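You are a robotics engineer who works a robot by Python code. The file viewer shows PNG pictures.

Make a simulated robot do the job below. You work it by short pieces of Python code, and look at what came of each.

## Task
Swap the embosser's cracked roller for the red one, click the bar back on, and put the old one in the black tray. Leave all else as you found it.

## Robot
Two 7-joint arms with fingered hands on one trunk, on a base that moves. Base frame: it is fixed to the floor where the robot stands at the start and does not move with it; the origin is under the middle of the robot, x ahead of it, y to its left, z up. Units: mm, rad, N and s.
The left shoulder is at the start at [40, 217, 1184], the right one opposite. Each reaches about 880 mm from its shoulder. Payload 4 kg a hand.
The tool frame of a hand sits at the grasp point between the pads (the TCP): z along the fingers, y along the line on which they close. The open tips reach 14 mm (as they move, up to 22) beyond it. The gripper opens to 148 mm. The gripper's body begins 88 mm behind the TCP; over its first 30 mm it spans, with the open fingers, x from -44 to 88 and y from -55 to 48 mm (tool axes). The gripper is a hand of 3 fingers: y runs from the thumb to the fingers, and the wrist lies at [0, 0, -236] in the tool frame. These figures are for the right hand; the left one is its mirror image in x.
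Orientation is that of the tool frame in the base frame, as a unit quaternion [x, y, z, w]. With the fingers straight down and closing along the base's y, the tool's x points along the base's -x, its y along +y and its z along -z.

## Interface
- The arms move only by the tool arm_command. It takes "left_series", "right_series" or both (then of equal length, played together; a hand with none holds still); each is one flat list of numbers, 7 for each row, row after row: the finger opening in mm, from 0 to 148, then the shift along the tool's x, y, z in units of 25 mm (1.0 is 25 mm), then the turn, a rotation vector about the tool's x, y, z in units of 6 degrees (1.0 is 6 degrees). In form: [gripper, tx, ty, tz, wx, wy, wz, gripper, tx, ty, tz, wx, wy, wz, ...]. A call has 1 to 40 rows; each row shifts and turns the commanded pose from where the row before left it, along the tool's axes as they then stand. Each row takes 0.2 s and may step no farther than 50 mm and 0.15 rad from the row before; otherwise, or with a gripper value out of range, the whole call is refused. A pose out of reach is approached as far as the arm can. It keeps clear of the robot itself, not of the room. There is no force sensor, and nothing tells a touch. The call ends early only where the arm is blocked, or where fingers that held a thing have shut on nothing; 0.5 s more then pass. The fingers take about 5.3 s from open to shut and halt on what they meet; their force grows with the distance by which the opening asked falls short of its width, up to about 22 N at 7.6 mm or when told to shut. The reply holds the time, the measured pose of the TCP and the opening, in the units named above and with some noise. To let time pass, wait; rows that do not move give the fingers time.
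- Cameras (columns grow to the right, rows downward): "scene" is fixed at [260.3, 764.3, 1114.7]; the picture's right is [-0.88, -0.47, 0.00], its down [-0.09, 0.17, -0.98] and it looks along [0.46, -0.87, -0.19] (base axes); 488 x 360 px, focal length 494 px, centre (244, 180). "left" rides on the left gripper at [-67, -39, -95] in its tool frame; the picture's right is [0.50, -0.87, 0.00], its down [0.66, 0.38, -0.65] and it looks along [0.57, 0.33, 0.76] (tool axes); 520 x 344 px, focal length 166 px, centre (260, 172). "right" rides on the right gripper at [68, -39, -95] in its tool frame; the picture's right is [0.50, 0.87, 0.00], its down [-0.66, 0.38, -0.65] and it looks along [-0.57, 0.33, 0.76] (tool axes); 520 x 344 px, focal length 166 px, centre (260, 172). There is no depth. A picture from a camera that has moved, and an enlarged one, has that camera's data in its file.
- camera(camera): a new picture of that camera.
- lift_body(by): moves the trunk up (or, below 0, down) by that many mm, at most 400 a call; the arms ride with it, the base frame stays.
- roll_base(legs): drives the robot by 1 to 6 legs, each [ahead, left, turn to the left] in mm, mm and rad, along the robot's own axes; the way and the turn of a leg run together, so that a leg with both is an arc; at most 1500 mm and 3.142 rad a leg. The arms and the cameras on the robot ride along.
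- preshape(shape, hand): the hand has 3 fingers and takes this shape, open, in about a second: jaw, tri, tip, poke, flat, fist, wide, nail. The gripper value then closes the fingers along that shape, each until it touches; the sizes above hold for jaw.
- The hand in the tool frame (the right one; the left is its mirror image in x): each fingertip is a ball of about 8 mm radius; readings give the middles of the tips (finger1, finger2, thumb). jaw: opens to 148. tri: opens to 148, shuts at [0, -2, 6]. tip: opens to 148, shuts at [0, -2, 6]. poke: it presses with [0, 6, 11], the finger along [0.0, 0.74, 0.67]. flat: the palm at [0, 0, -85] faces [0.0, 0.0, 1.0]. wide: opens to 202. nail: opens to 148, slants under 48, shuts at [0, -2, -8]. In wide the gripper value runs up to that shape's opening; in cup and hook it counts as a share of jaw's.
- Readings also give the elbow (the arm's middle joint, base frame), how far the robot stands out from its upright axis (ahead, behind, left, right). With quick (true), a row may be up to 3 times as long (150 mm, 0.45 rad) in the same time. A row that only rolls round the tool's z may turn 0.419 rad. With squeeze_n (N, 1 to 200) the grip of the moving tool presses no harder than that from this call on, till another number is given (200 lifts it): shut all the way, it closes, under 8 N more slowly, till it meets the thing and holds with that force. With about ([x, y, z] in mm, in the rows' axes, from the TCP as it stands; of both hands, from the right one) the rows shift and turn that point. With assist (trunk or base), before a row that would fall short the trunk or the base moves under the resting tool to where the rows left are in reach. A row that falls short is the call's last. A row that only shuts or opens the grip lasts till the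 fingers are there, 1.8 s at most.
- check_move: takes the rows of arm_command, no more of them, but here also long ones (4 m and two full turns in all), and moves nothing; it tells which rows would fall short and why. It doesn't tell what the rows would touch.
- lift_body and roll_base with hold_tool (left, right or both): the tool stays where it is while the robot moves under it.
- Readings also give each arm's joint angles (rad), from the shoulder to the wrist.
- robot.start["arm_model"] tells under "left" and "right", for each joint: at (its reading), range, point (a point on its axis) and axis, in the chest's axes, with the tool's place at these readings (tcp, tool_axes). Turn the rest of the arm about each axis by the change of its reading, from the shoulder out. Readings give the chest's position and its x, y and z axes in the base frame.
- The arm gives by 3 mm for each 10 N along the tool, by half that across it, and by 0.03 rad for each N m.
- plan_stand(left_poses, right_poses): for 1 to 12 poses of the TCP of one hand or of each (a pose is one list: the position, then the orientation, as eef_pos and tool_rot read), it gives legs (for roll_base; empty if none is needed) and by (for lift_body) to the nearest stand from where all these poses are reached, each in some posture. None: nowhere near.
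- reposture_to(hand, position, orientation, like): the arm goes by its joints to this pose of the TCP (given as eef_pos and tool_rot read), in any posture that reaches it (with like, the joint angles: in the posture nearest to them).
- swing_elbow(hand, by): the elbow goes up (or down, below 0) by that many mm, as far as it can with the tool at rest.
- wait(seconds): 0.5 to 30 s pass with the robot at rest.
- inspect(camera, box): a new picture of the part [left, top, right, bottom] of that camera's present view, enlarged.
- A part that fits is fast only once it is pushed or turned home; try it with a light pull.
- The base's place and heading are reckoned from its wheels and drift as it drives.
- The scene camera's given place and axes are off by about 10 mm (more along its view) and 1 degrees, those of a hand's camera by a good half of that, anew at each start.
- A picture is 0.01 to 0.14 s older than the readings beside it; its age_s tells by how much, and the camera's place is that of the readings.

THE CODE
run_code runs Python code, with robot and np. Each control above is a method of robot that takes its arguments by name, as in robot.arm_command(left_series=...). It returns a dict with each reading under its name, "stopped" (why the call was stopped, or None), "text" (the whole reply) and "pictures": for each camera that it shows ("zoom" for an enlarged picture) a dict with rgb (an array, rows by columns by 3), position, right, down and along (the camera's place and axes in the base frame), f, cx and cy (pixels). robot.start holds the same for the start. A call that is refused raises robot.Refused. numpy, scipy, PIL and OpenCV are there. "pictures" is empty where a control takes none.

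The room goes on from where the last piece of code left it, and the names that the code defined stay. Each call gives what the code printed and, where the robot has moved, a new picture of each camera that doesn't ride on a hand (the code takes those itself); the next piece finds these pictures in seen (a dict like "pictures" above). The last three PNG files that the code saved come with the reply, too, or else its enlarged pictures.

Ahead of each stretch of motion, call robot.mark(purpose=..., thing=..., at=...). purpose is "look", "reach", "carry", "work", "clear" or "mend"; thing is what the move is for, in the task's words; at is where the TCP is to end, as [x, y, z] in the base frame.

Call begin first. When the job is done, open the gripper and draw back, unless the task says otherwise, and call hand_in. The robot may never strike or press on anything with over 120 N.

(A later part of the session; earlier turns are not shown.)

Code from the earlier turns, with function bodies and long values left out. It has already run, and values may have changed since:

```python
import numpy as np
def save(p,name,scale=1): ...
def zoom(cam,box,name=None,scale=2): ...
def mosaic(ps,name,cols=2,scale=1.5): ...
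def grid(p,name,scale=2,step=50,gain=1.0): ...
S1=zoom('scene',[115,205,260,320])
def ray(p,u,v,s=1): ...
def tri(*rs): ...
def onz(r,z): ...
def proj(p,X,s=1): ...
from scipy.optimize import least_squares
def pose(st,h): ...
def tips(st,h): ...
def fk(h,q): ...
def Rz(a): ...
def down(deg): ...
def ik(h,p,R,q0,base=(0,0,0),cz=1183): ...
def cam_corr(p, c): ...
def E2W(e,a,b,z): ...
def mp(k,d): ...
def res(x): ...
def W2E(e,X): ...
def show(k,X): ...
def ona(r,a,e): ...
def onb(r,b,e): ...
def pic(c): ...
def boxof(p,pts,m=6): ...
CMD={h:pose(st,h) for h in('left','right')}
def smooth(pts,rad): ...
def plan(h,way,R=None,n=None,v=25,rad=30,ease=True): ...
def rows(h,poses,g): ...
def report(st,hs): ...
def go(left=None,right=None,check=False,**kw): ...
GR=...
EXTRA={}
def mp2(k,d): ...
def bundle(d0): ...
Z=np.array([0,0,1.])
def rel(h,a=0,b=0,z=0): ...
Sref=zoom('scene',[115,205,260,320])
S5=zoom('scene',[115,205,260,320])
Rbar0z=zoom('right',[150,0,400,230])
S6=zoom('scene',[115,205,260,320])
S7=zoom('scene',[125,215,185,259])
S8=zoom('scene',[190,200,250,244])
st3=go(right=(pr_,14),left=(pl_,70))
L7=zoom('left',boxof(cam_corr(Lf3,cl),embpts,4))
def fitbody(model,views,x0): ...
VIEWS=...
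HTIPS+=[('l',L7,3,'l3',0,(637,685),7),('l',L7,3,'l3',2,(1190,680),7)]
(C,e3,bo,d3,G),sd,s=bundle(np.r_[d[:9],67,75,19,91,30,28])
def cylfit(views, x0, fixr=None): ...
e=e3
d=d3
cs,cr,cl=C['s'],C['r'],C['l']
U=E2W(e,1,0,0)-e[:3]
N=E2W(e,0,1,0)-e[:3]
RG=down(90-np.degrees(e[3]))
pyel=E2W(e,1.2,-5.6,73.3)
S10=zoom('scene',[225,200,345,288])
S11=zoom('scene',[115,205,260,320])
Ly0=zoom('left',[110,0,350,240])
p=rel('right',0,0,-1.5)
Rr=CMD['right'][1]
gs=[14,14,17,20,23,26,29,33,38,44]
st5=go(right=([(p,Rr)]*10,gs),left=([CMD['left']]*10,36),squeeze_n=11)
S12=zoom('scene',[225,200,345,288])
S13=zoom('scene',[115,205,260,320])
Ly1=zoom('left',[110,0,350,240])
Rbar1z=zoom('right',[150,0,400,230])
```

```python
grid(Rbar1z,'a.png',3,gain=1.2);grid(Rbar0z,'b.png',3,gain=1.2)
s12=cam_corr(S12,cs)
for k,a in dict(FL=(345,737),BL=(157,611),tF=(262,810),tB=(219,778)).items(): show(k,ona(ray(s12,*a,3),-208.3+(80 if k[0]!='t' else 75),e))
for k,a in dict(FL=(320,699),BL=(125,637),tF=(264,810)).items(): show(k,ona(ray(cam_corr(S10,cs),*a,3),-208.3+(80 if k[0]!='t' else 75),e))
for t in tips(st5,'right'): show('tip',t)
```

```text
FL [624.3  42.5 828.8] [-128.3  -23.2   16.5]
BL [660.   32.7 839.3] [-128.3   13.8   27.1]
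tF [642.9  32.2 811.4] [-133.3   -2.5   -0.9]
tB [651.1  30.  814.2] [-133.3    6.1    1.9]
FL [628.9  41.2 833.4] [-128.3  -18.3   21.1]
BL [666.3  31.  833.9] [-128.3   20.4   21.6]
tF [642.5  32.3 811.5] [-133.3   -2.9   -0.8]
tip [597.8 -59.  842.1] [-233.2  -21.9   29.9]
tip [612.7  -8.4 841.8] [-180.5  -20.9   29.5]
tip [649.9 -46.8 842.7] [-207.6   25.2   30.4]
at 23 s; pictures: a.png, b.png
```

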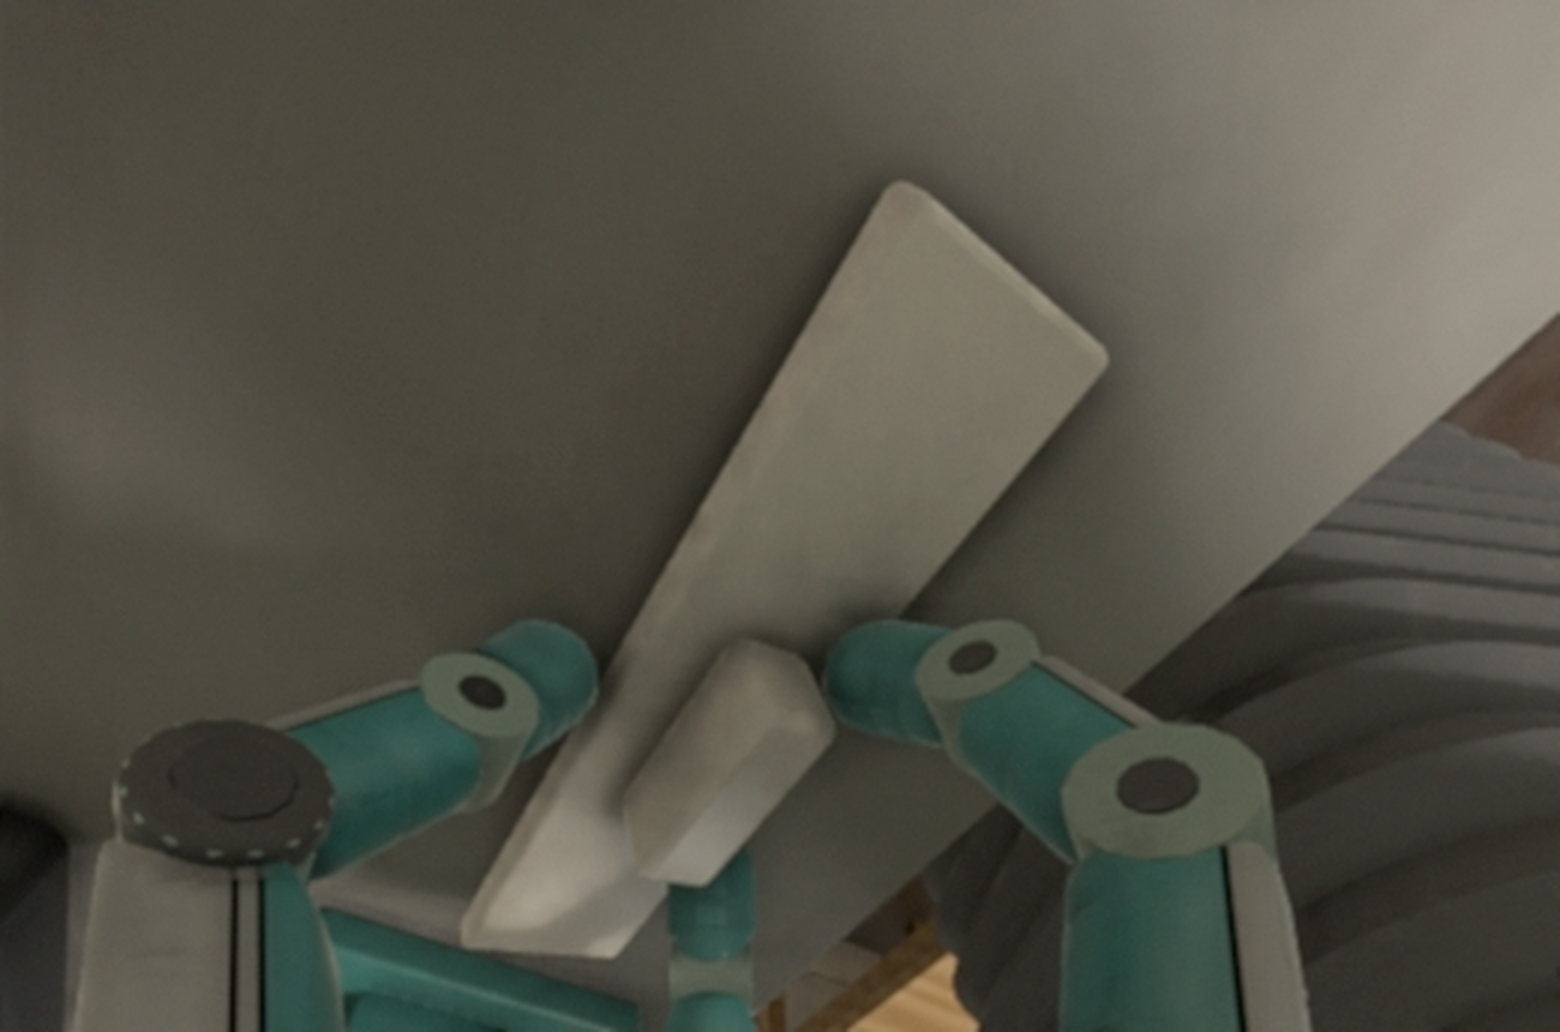

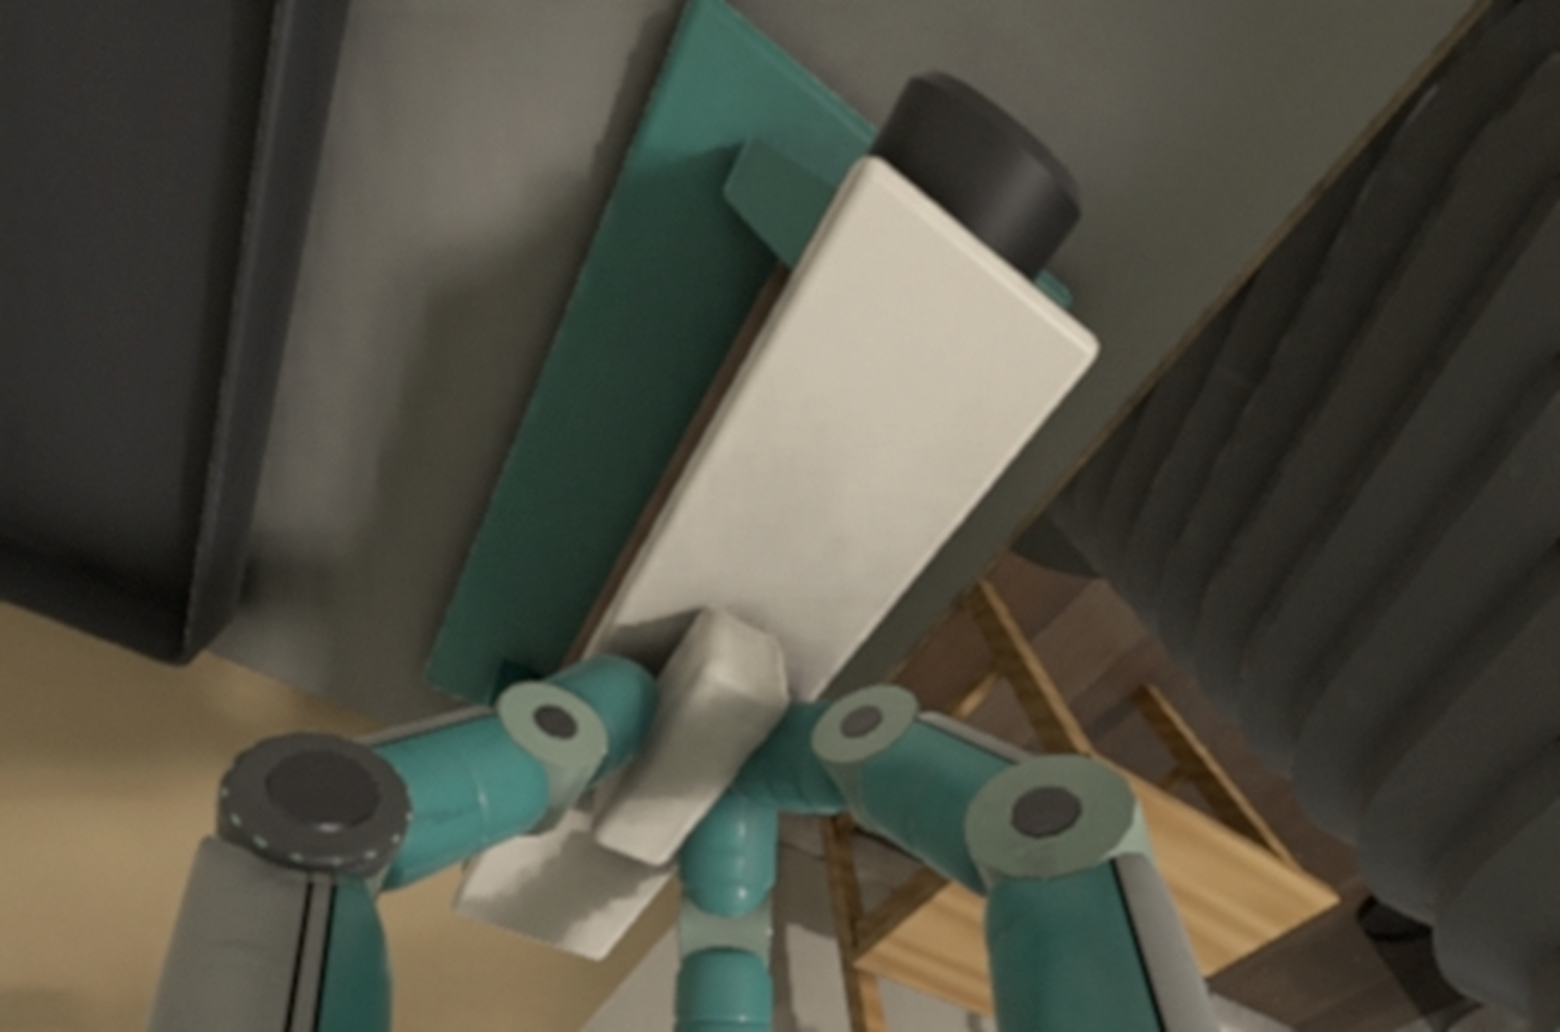

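```python
p=rel('right',-1,2.5,4)
robot.mark(purpose='mend',thing='bar',at=[float(x) for x in p])
ps=plan('right',[p],n=3)+[(p,Rr)]*3
st=go(right=(ps,[44,41,38,35,32,29]))
S14=zoom('scene',[225,200,345,288]);grid(S14,'a.png',3,gain=1.5)
Rb=zoom('right',[150,0,400,230]);grid(Rb,'b.png',3,gain=1.2)
```

```text
right pos [623.3 -41.5 850.5] E [-209.6   -1.9   38.2] err [ 0.5 -0.9 -0. ] rot err deg [-0.18 -0.14 -0.02] w 26.9 [[12.1, 9.1, 2.7], [-12.7, 9.6, 2.8], [0.5, -20.2, 6.1]] q [1.447, 0.728, -1.772, 2.22, -2.337, 1.688, 1.422] el [616.1, -315.3, 1144.7]
t 24.9 stopped None chest [231.1, 69.9, 1183.9]
at 25 s; pictures: scene, a.png, b.png
```

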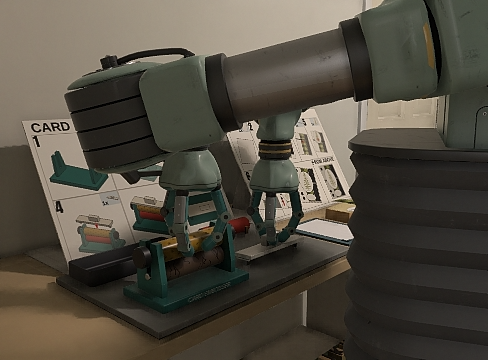

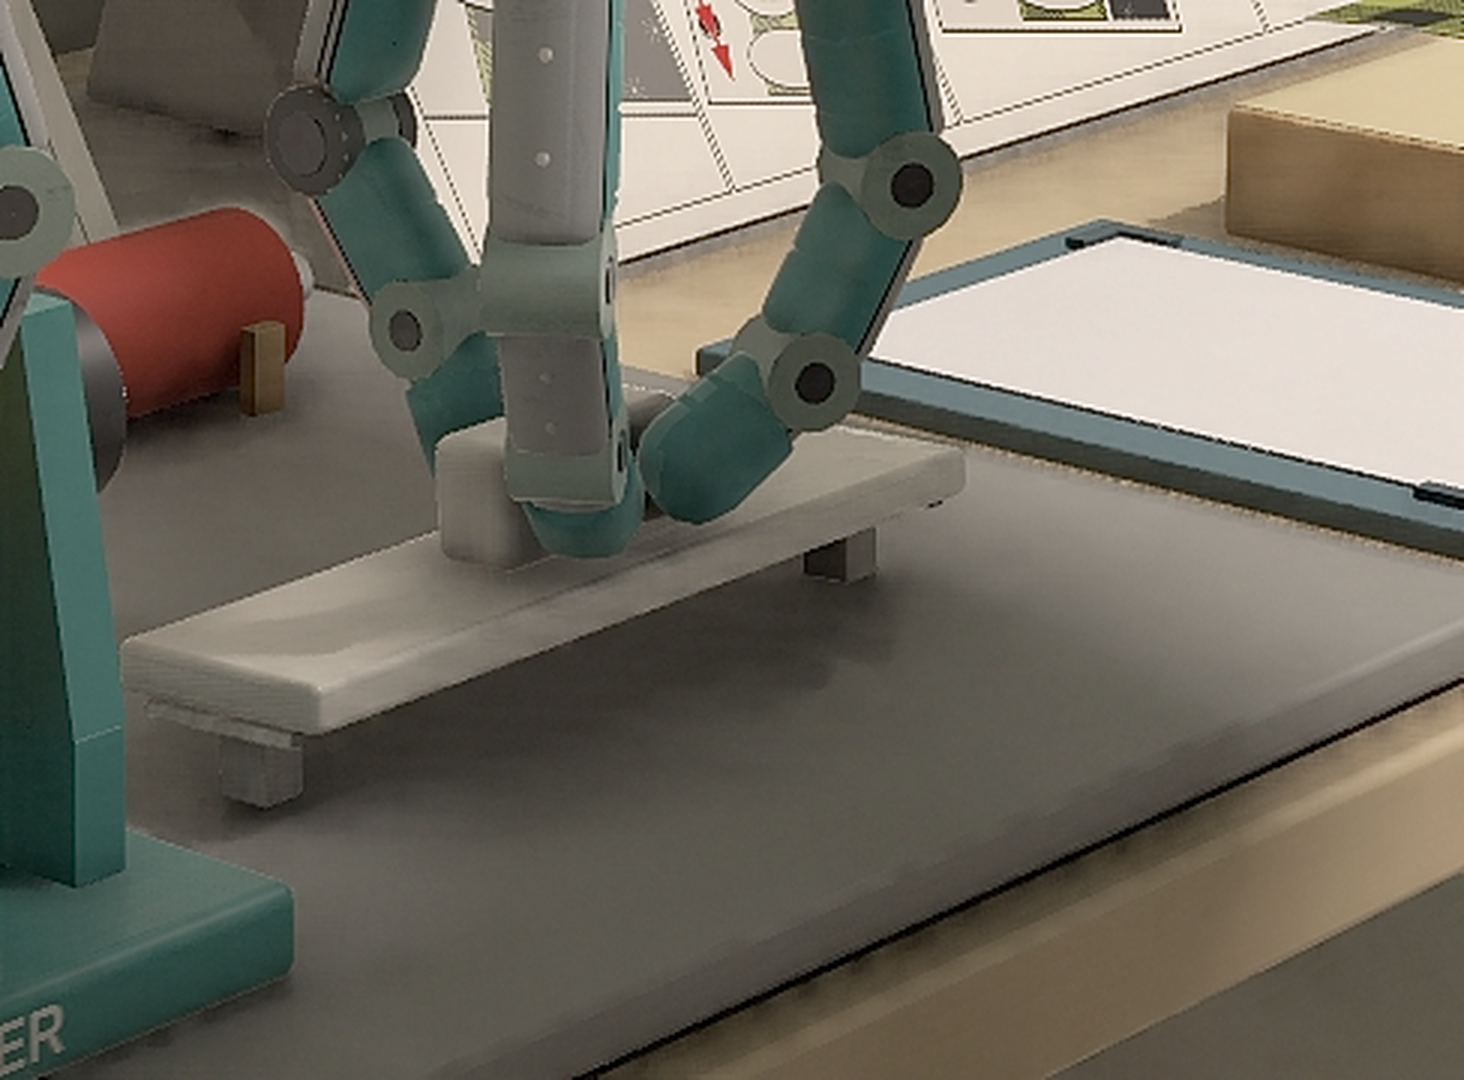

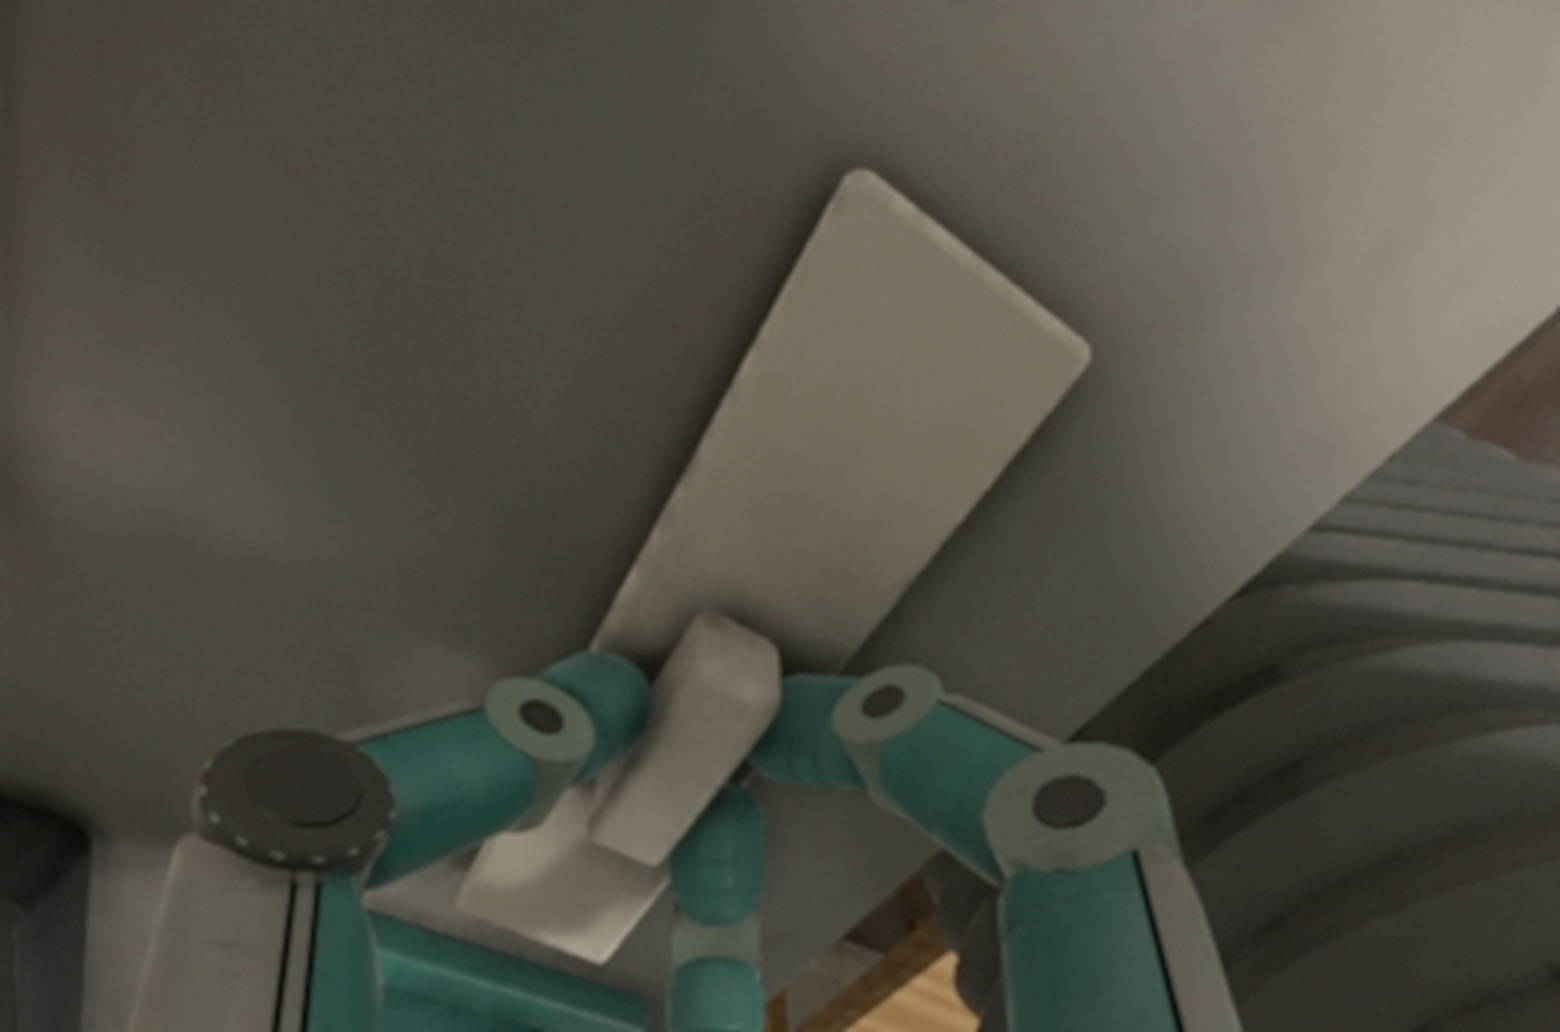

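```python
p0=CMD['right'][0];p=rel('right',0,0,1.5)
robot.mark(purpose='clear',thing='bar',at=[float(x) for x in p])
ps=[(p0,Rr)]*2+plan('right',[p],n=4)
st=go(right=(ps,[32,35,38,41,44,48]))
S15=zoom('scene',[225,200,345,288]);grid(S15,'a.png',3,gain=1.5)
Rb=zoom('right',[150,0,400,230]);grid(Rb,'b.png',3,gain=1.2)
```

```text
right pos [621.6 -42.3 851.8] E [-210.8   -3.3   39.5] err [-1.2 -1.7 -0.2] rot err deg [-0.11 -0.23 -0.02] w 48.2 [[27.2, 15.7, 5.9], [-26.3, 16.4, 6.1], [0.5, -31.9, 6.2]] q [1.449, 0.731, -1.77, 2.224, -2.335, 1.689, 1.421] el [615.1, -314.2, 1142.5]
t 27.3 stopped None chest [231.1, 69.9, 1183.9]
at 27 s; pictures: scene, a.png, b.png
```

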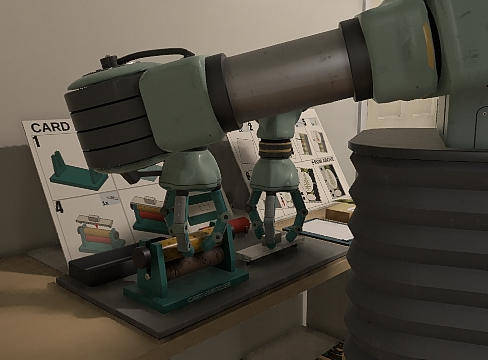

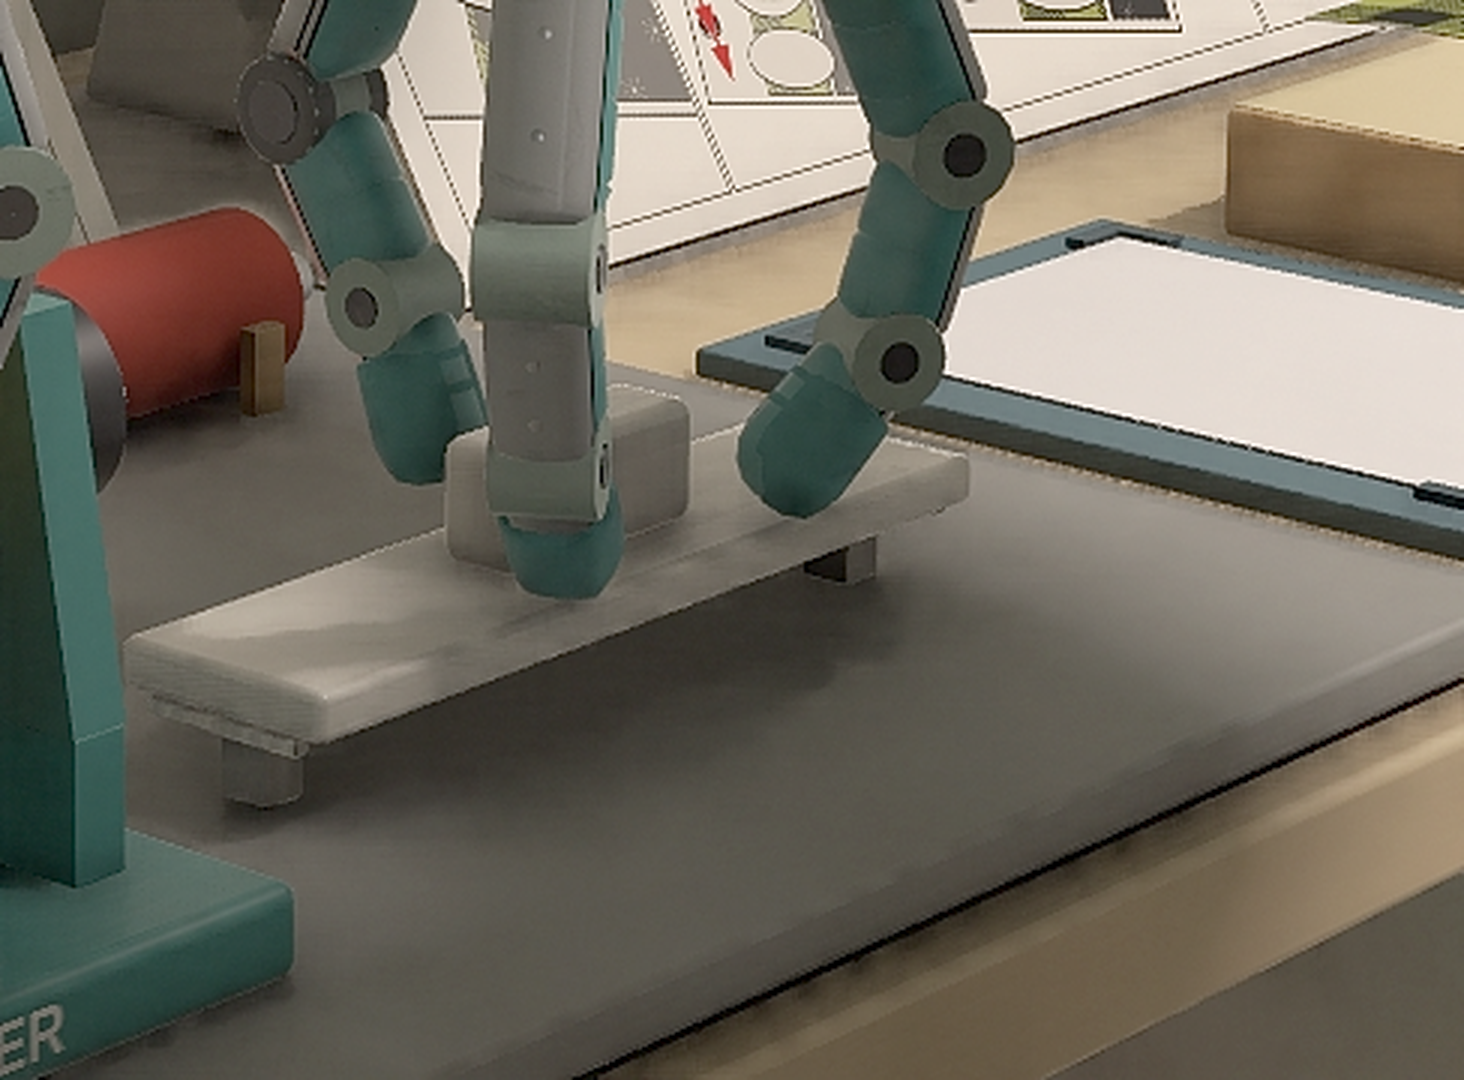

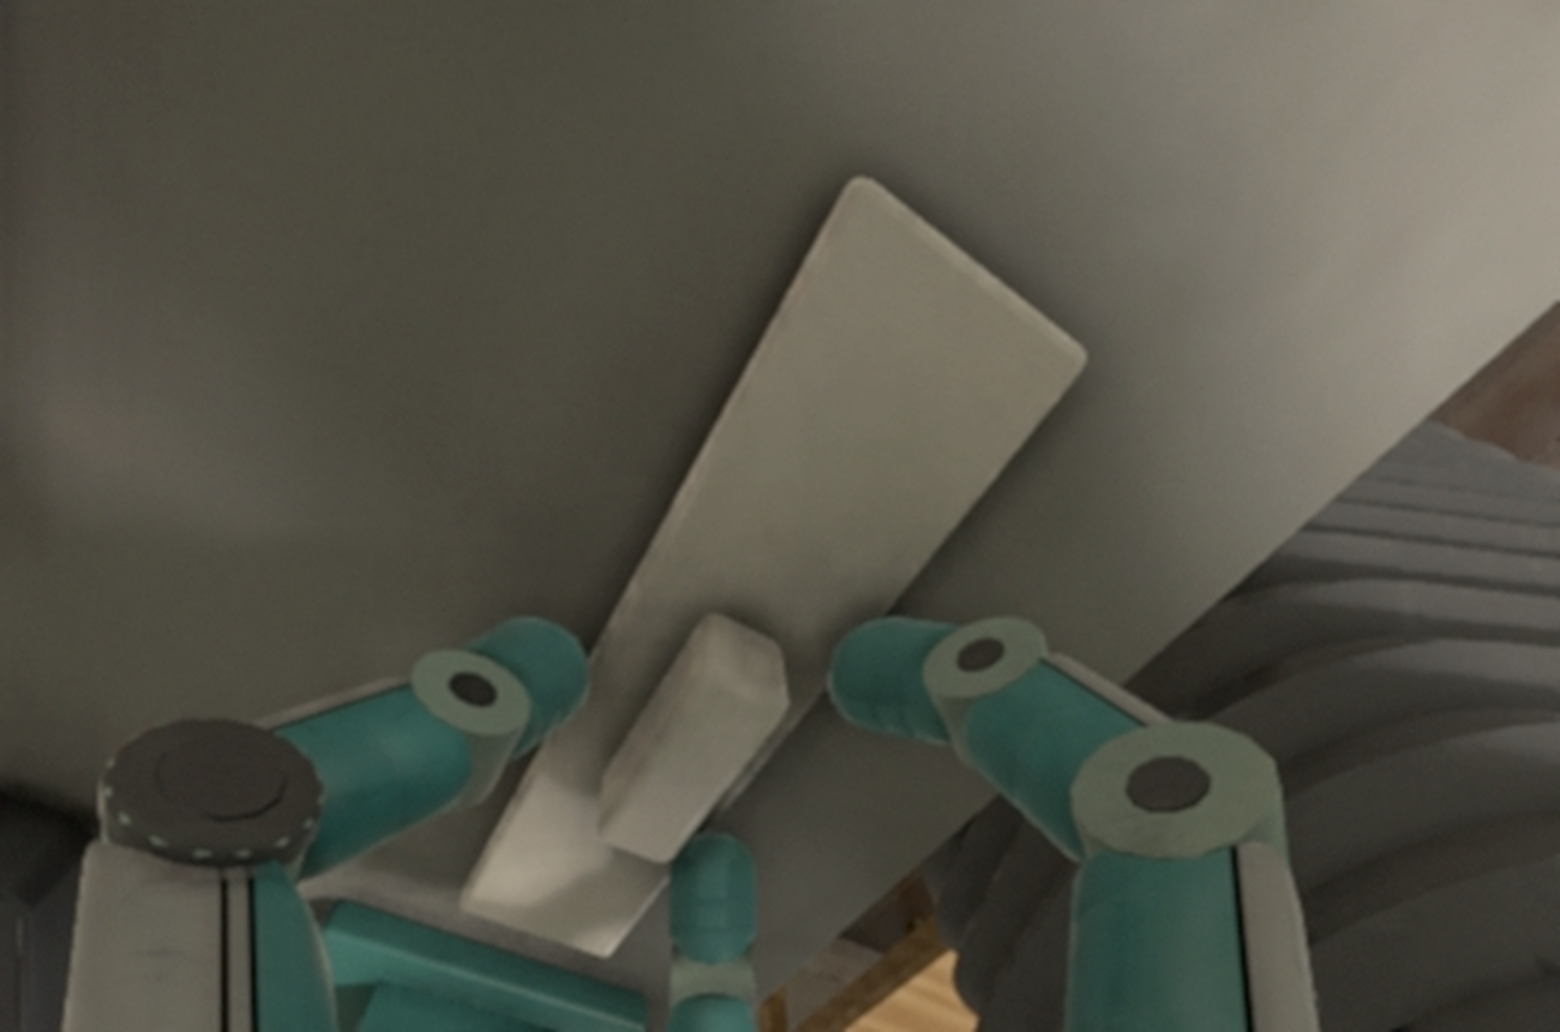

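```python
barRest=CMD['right'];yelSeat=CMD['left'];RbarFree=Rb
p=rel('left',0,0,55)
robot.mark(purpose='carry',thing='yellow roller',at=[float(x) for x in p])
st6=go(left=(plan('left',[p],n=7),36),right=(plan('right',[rel('right',0,0,50),rel('right',12,0,90)],n=7),66))
S16=zoom('scene',[110,170,270,288]);grid(S16,'a.png',3,gain=1.5)
Ly2=zoom('left',[110,0,350,240]);grid(Ly2,'b.png',3,gain=1.2)
```

```text
left pos [673.4 162.7 940.1] E [  0.6  -7.6 127.8] err [-2.  -0.1 -0.5] rot err deg [-0.05  0.25  0.13] w 40.8 [[-18.3, 12.4, 3.4], [17.6, 12.2, 3.9], [-0.1, -30.1, 5.6]] q [1.424, 0.304, -1.391, 1.798, -2.426, 2.152, 0.311] el [570.8, 421.4, 1139.6]
right pos [624.9 -29.  942.6] E [-197.1   -3.6  130.3] err [-1.1 -0.   0.6] rot err deg [-0.18 -0.14 -0.02] w 65.9 [[34.5, 19.2, 6.3], [-34.7, 20.5, 5.6], [-0.4, -41.0, 6.2]] q [1.627, 0.71, -1.655, 2.253, -2.149, 1.829, 1.377] el [622.7, -307.8, 1197.8]
t 29.2 stopped None chest [233.2, 68.8, 1183.3]
at 29 s; pictures: scene, a.png, b.png
```

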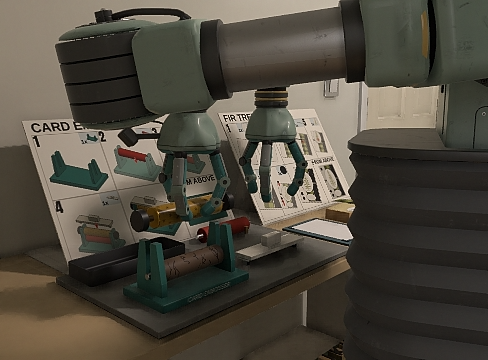

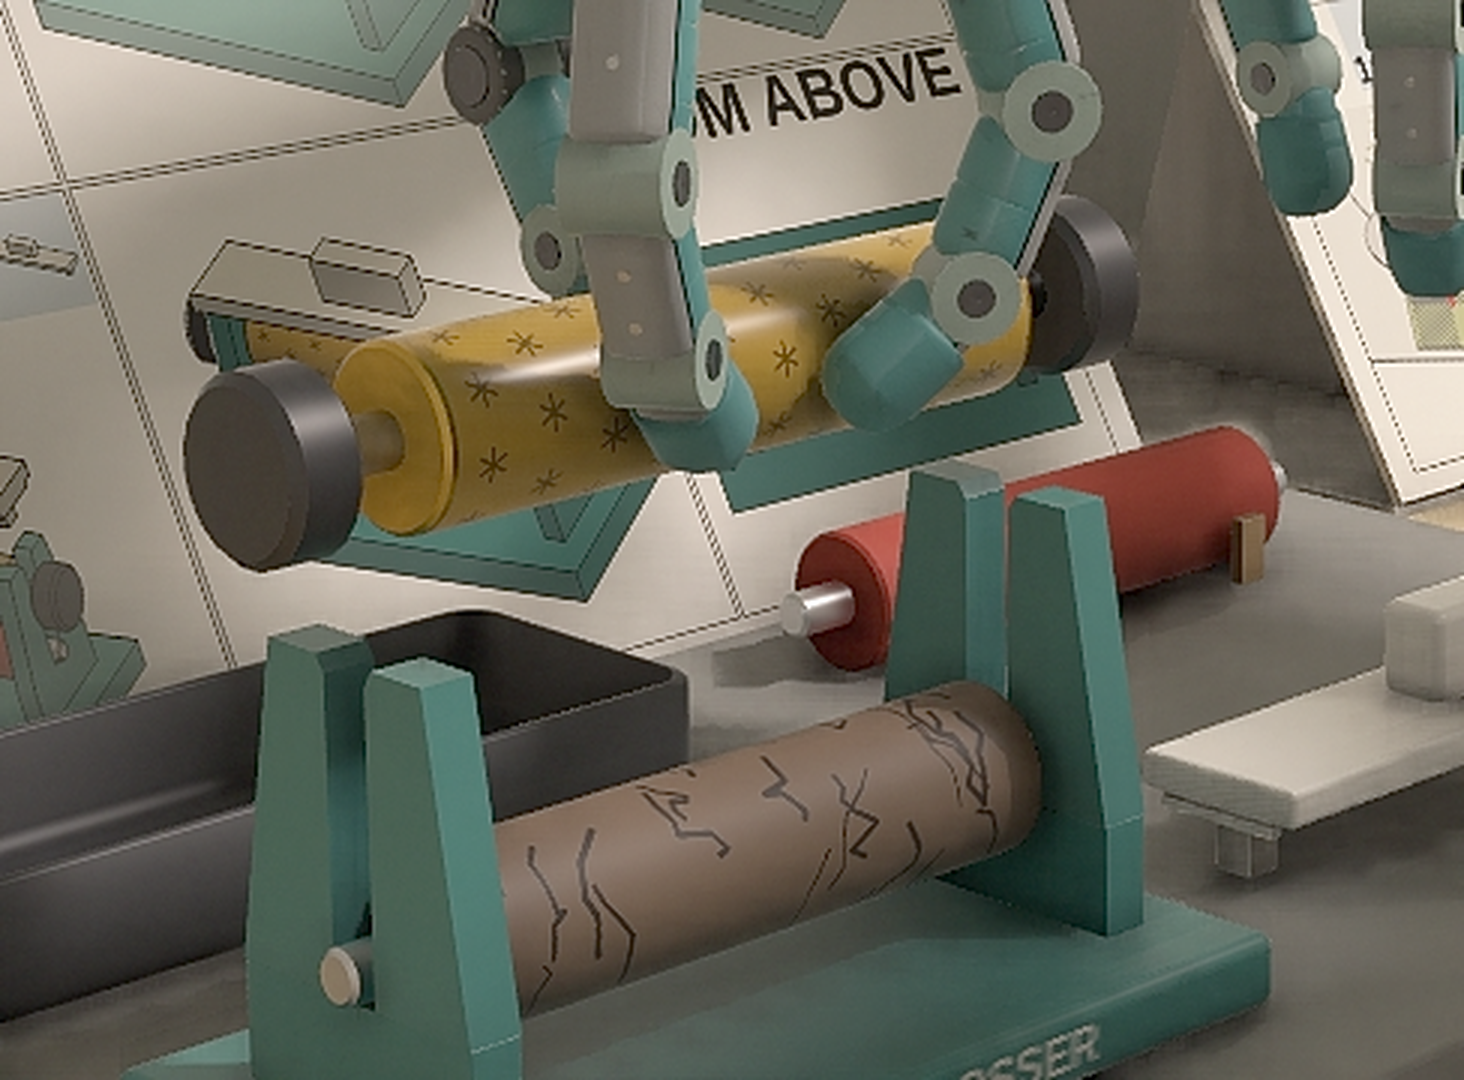

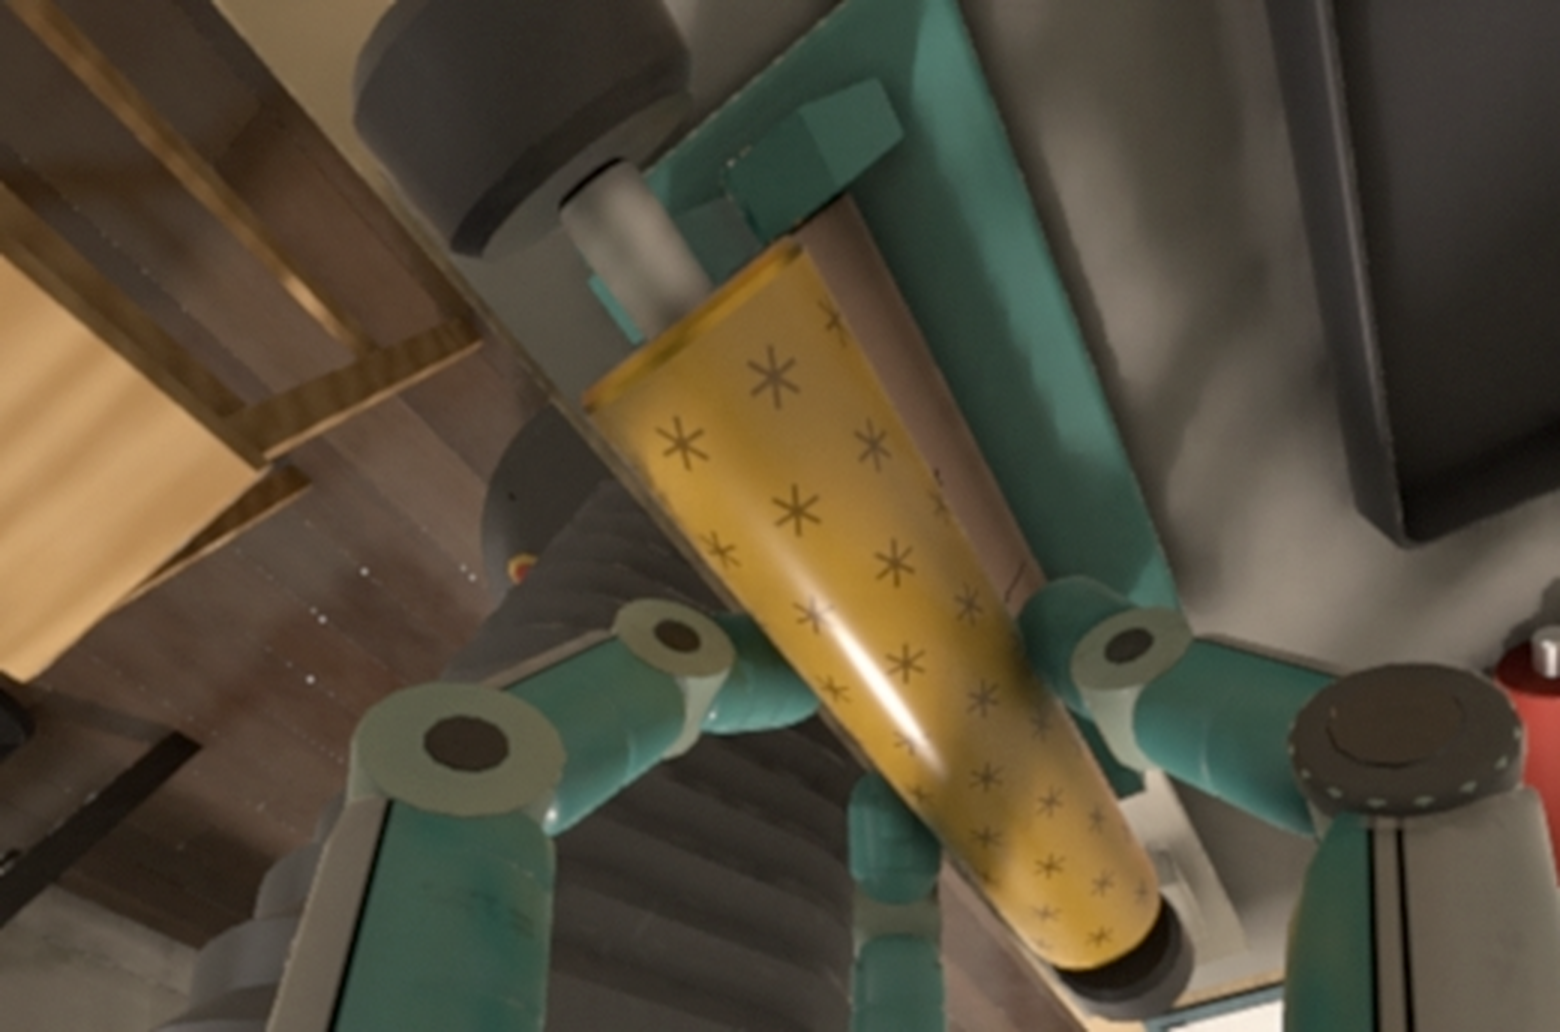

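```python
yelUp=CMD['left']
pold=E2W(e,0.8,-8,43)
robot.mark(purpose='reach',thing='cracked roller',at=[float(x) for x in pold])
pl_=plan('left',[E2W(e,265,0,180)],n=11);pl_+=[pl_[-1]]*4
pr_=[CMD['right']]+plan('right',[E2W(e,0.8,-8,135),pold],RG,n=14,rad=25)
print([round(np.linalg.norm((a[0]-b[0])[:2])) for a,b in zip(pr_,pl_)]);print([W2E(e,a[0]).round().tolist() for a in pr_])
st7=go(left=(pl_,36),right=(pr_,64))
S17=zoom('scene',[115,205,260,320]);grid(S17,'a.png',2,gain=1.4)
Ro0=zoom('right',[170,0,410,240]);grid(Ro0,'b.png',3,gain=1.2)
Rf7=pic('right');grid(Rf7,'c.png',3,gain=1.4)
```

```text
[210, 220, 230, 241, 250, 258, 263, 265, 264, 259, 264, 264, 264, 264, 264]
[[-197.0, -3.0, 130.0], [-187.0, -3.0, 130.0], [-173.0, -3.0, 130.0], [-154.0, -4.0, 131.0], [-133.0, -4.0, 131.0], [-109.0, -5.0, 132.0], [-83.0, -6.0, 133.0], [-57.0, -6.0, 133.0], [-31.0, -7.0, 134.0], [-6.0, -8.0, 129.0], [1.0, -8.0, 107.0], [1.0, -8.0, 85.0], [1.0, -8.0, 67.0], [1.0, -8.0, 53.0], [1.0, -8.0, 43.0]]
left pos [748.6 414.3 995.1] E [263.1  -1.6 182.8] err [-2.  -1.4  2.8] rot err deg [-0.07  0.09  0.13] w 40.8 [[-18.3, 12.4, 3.4], [17.6, 12.2, 3.9], [-0.1, -30.1, 5.6]] q [1.627, 0.696, -1.489, 1.44, -2.255, 2.087, -0.377] el [499.9, 544.2, 1197.8]
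right pos [673.7 161.8 856.1] E [-0.2 -7.  43.8] err [ 0.7 -1.2  0.8] rot err deg [-0.18 -0.14  0.22] w 64.1 [[34.5, 19.2, 6.3], [-33.4, 20.1, 6.4], [0.1, -40.1, 6.2]] q [1.468, 0.164, -1.705, 1.658, -2.22, 1.721, 1.393] el [662.2, -114.9, 1136.6]
t 33.4 stopped None chest [232.4, 71.1, 1178.4]
at 33 s; pictures: scene, a.png, b.png, c.png
```

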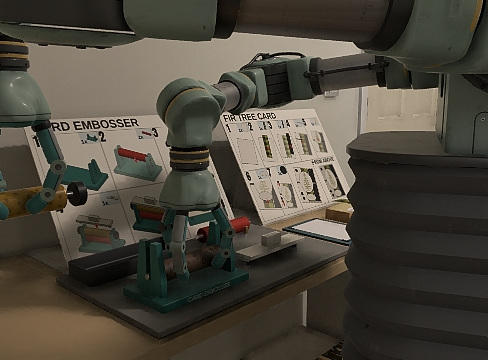

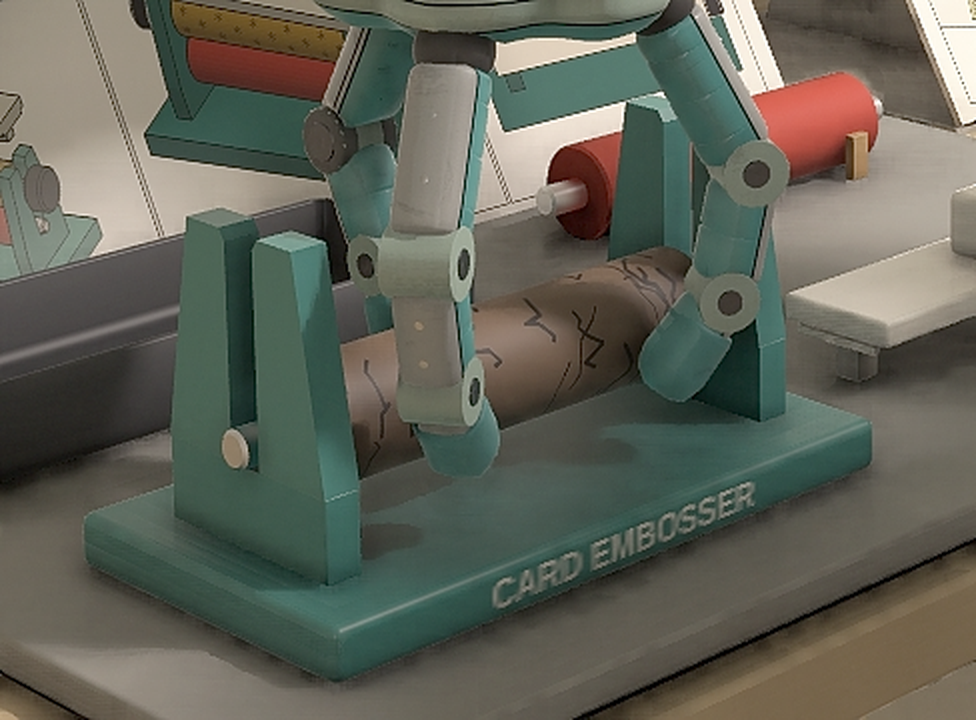

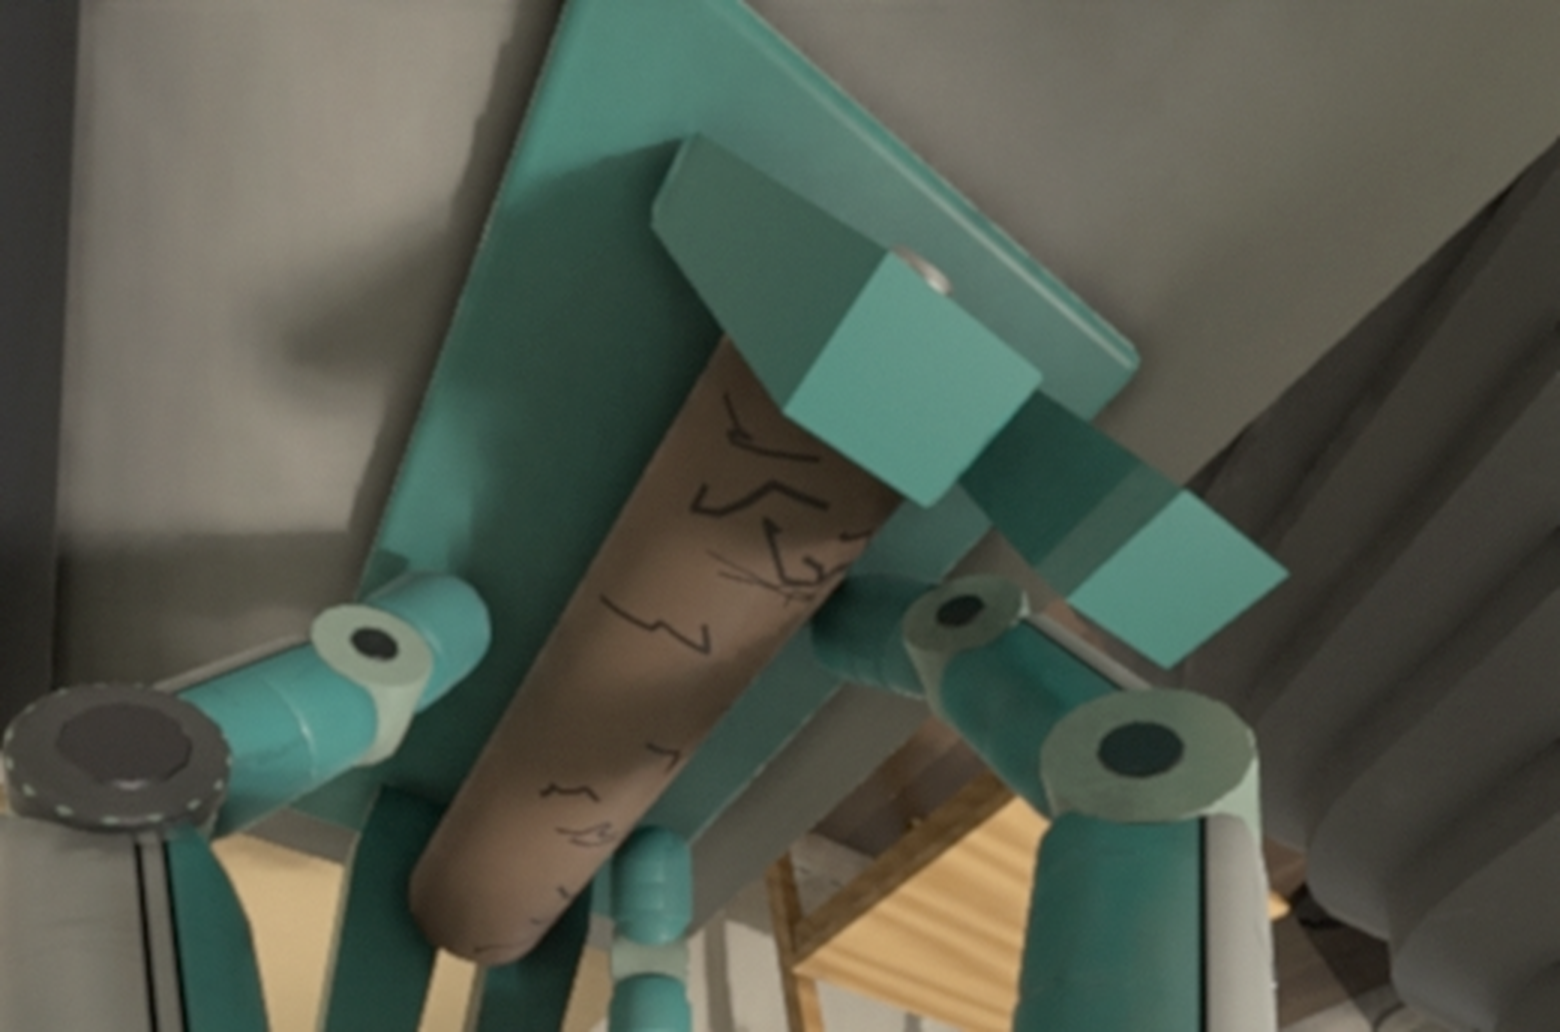

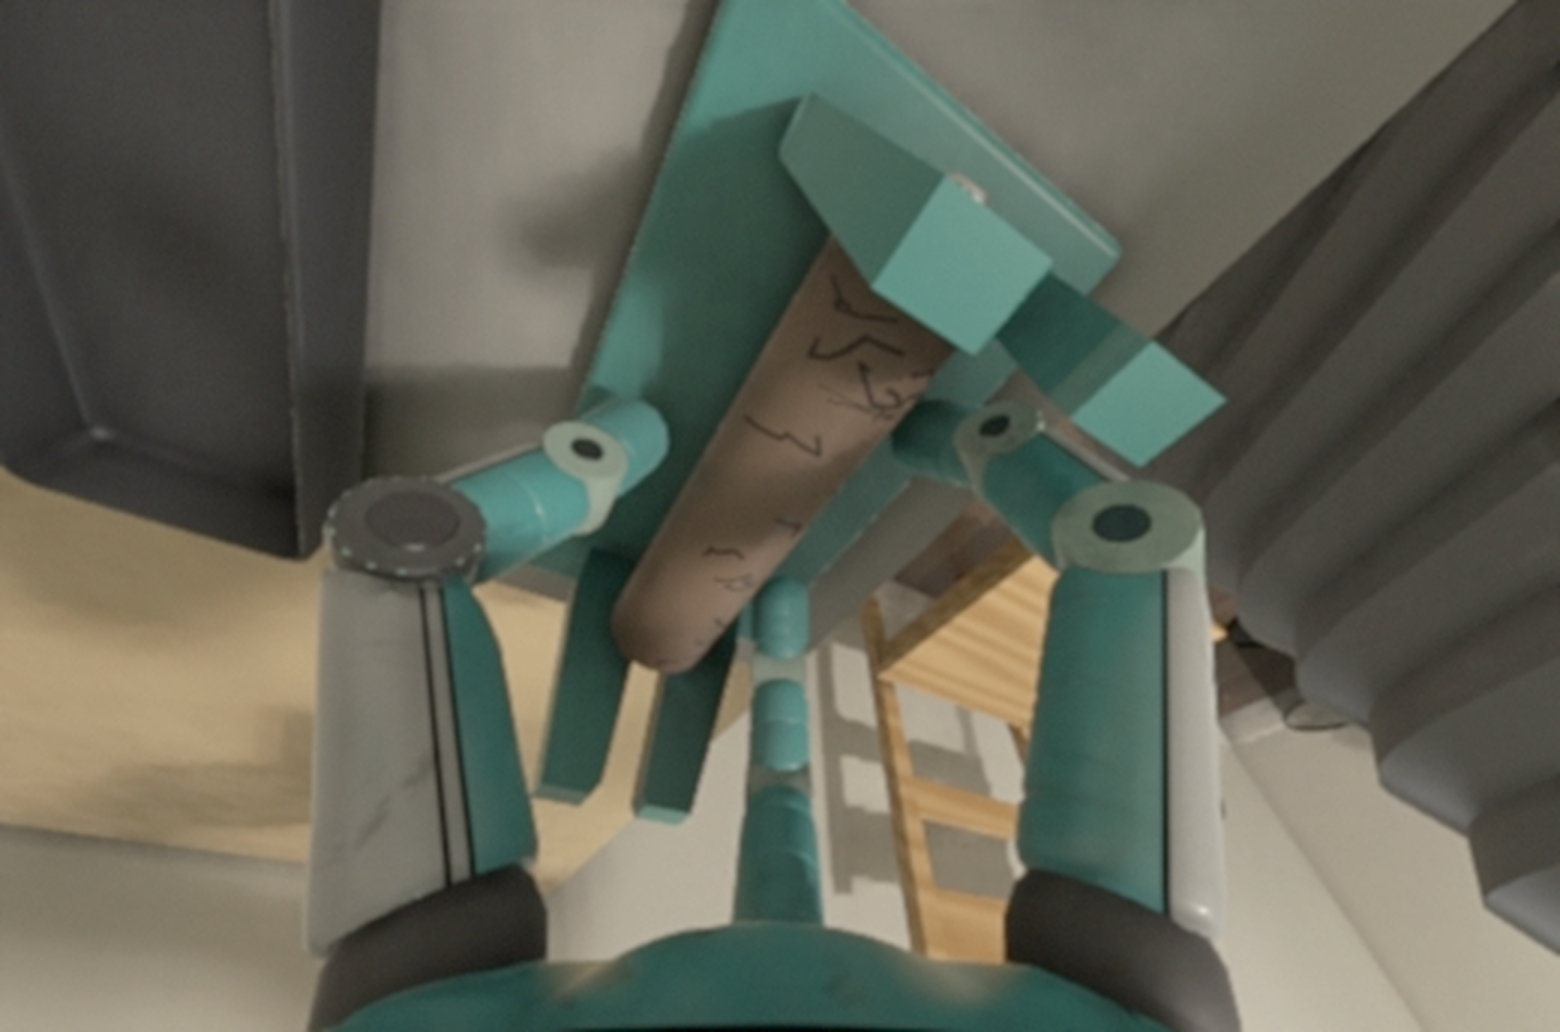

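```python
import cv2
def warp_to(p,q):
    # picture p resampled in the pixels of q (same camera place)
    k=q['f']/p['f'];M=np.array([[k,0,q['cx']-.5-k*(p['cx']-.5)],[0,k,q['cy']-.5-k*(p['cy']-.5)]])
    return cv2.warpAffine(np.asarray(p['rgb']).astype(np.uint8),M,q['rgb'].shape[1::-1],flags=cv2.INTER_CUBIC)
def shift(p,q,uv,s=1,h=10,m=8):
    A=warp_to(p,q).astype(np.float32);B=np.asarray(q['rgb']).astype(np.float32);u,v=int(uv[0]/s),int(uv[1]/s)
    r=cv2.matchTemplate(A[v-h-m:v+h+m,u-h-m:u+h+m],B[v-h:v+h,u-h:u+h],cv2.TM_CCOEFF_NORMED)
    r2=cv2.resize(r,None,fx=10,fy=10,interpolation=cv2.INTER_CUBIC);_,mx,_,l=cv2.minMaxLoc(r2)
    return (((np.array(l)+.5)/10-.5-m).round(2)).tolist(),round(mx,2)
for nm,p in dict(S5=S5,S6=S6,S11=S11,S13=S13,S16=S16,S17=S17).items():
    print(nm,[shift(p,Sref,uv,3) for uv in[(1305,640),(140,780),(1160,620),(1285,230)]])
st8=go(right=([CMD['right']],[36]),squeeze_n=11)
oldSeat=CMD['right']
S18=zoom('scene',[115,205,260,320]);grid(S18,'a.png',2,gain=1.4)
print([shift(S18,Sref,uv,3) for uv in[(1305,640),(140,780),(1160,620),(1285,230)]])
Ro1=zoom('right',[170,0,410,240]);grid(Ro1,'b.png',3,gain=1.2)
St=zoom('scene',[55,225,195,300]);grid(St,'c.png',3,gain=1.8)
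```

```text
S5 [([-0.05, 0.05], 1.0), ([0.05, -0.05], 0.99), ([0.05, 0.05], 0.99), ([-0.05, 0.05], 1.0)]
S6 [([-0.05, 0.05], 0.99), ([0.05, 0.15], 0.88), ([-0.05, 0.05], 0.99), ([-0.05, 0.05], 1.0)]
S11 [([-0.05, 0.15], 0.98), ([-0.05, -0.05], 0.89), ([-0.05, 0.05], 0.99), ([-0.05, -0.05], 0.94)]
S13 [([-0.15, 0.25], 0.97), ([0.05, 0.15], 0.78), ([-0.15, 0.05], 0.98), ([-0.15, -0.05], 0.94)]
S16 [([-1.05, -0.15], 0.97), ([-0.95, -0.35], 0.6), ([-0.95, -0.35], 0.98), ([-0.65, -0.05], 0.92)]
S17 [([-1.05, 0.15], 0.94), ([-1.15, 0.05], 0.84), ([-1.05, -0.05], 0.98), ([-0.25, -0.15], 0.96)]
right pos [673.8 161.8 856.2] E [-0.2 -6.9 43.9] err [ 0.8 -1.2  0.9] rot err deg [-0.18 -0.14  0.22] w 39.9 [[16.5, 14.4, 4.6], [-16.5, 13.4, 3.9], [0.1, -28.7, 5.8]] q [1.468, 0.164, -1.705, 1.658, -2.22, 1.721, 1.393] el [662.2, -114.9, 1136.6]
t 34.7 stopped None chest [232.4, 71.2, 1178.4]
[([-1.05, 0.25], 0.94), ([-1.15, 0.05], 0.82), ([-0.95, -0.05], 0.98), ([-0.25, -0.15], 0.96)]
at 35 s; pictures: scene, a.png, b.png, c.png
```

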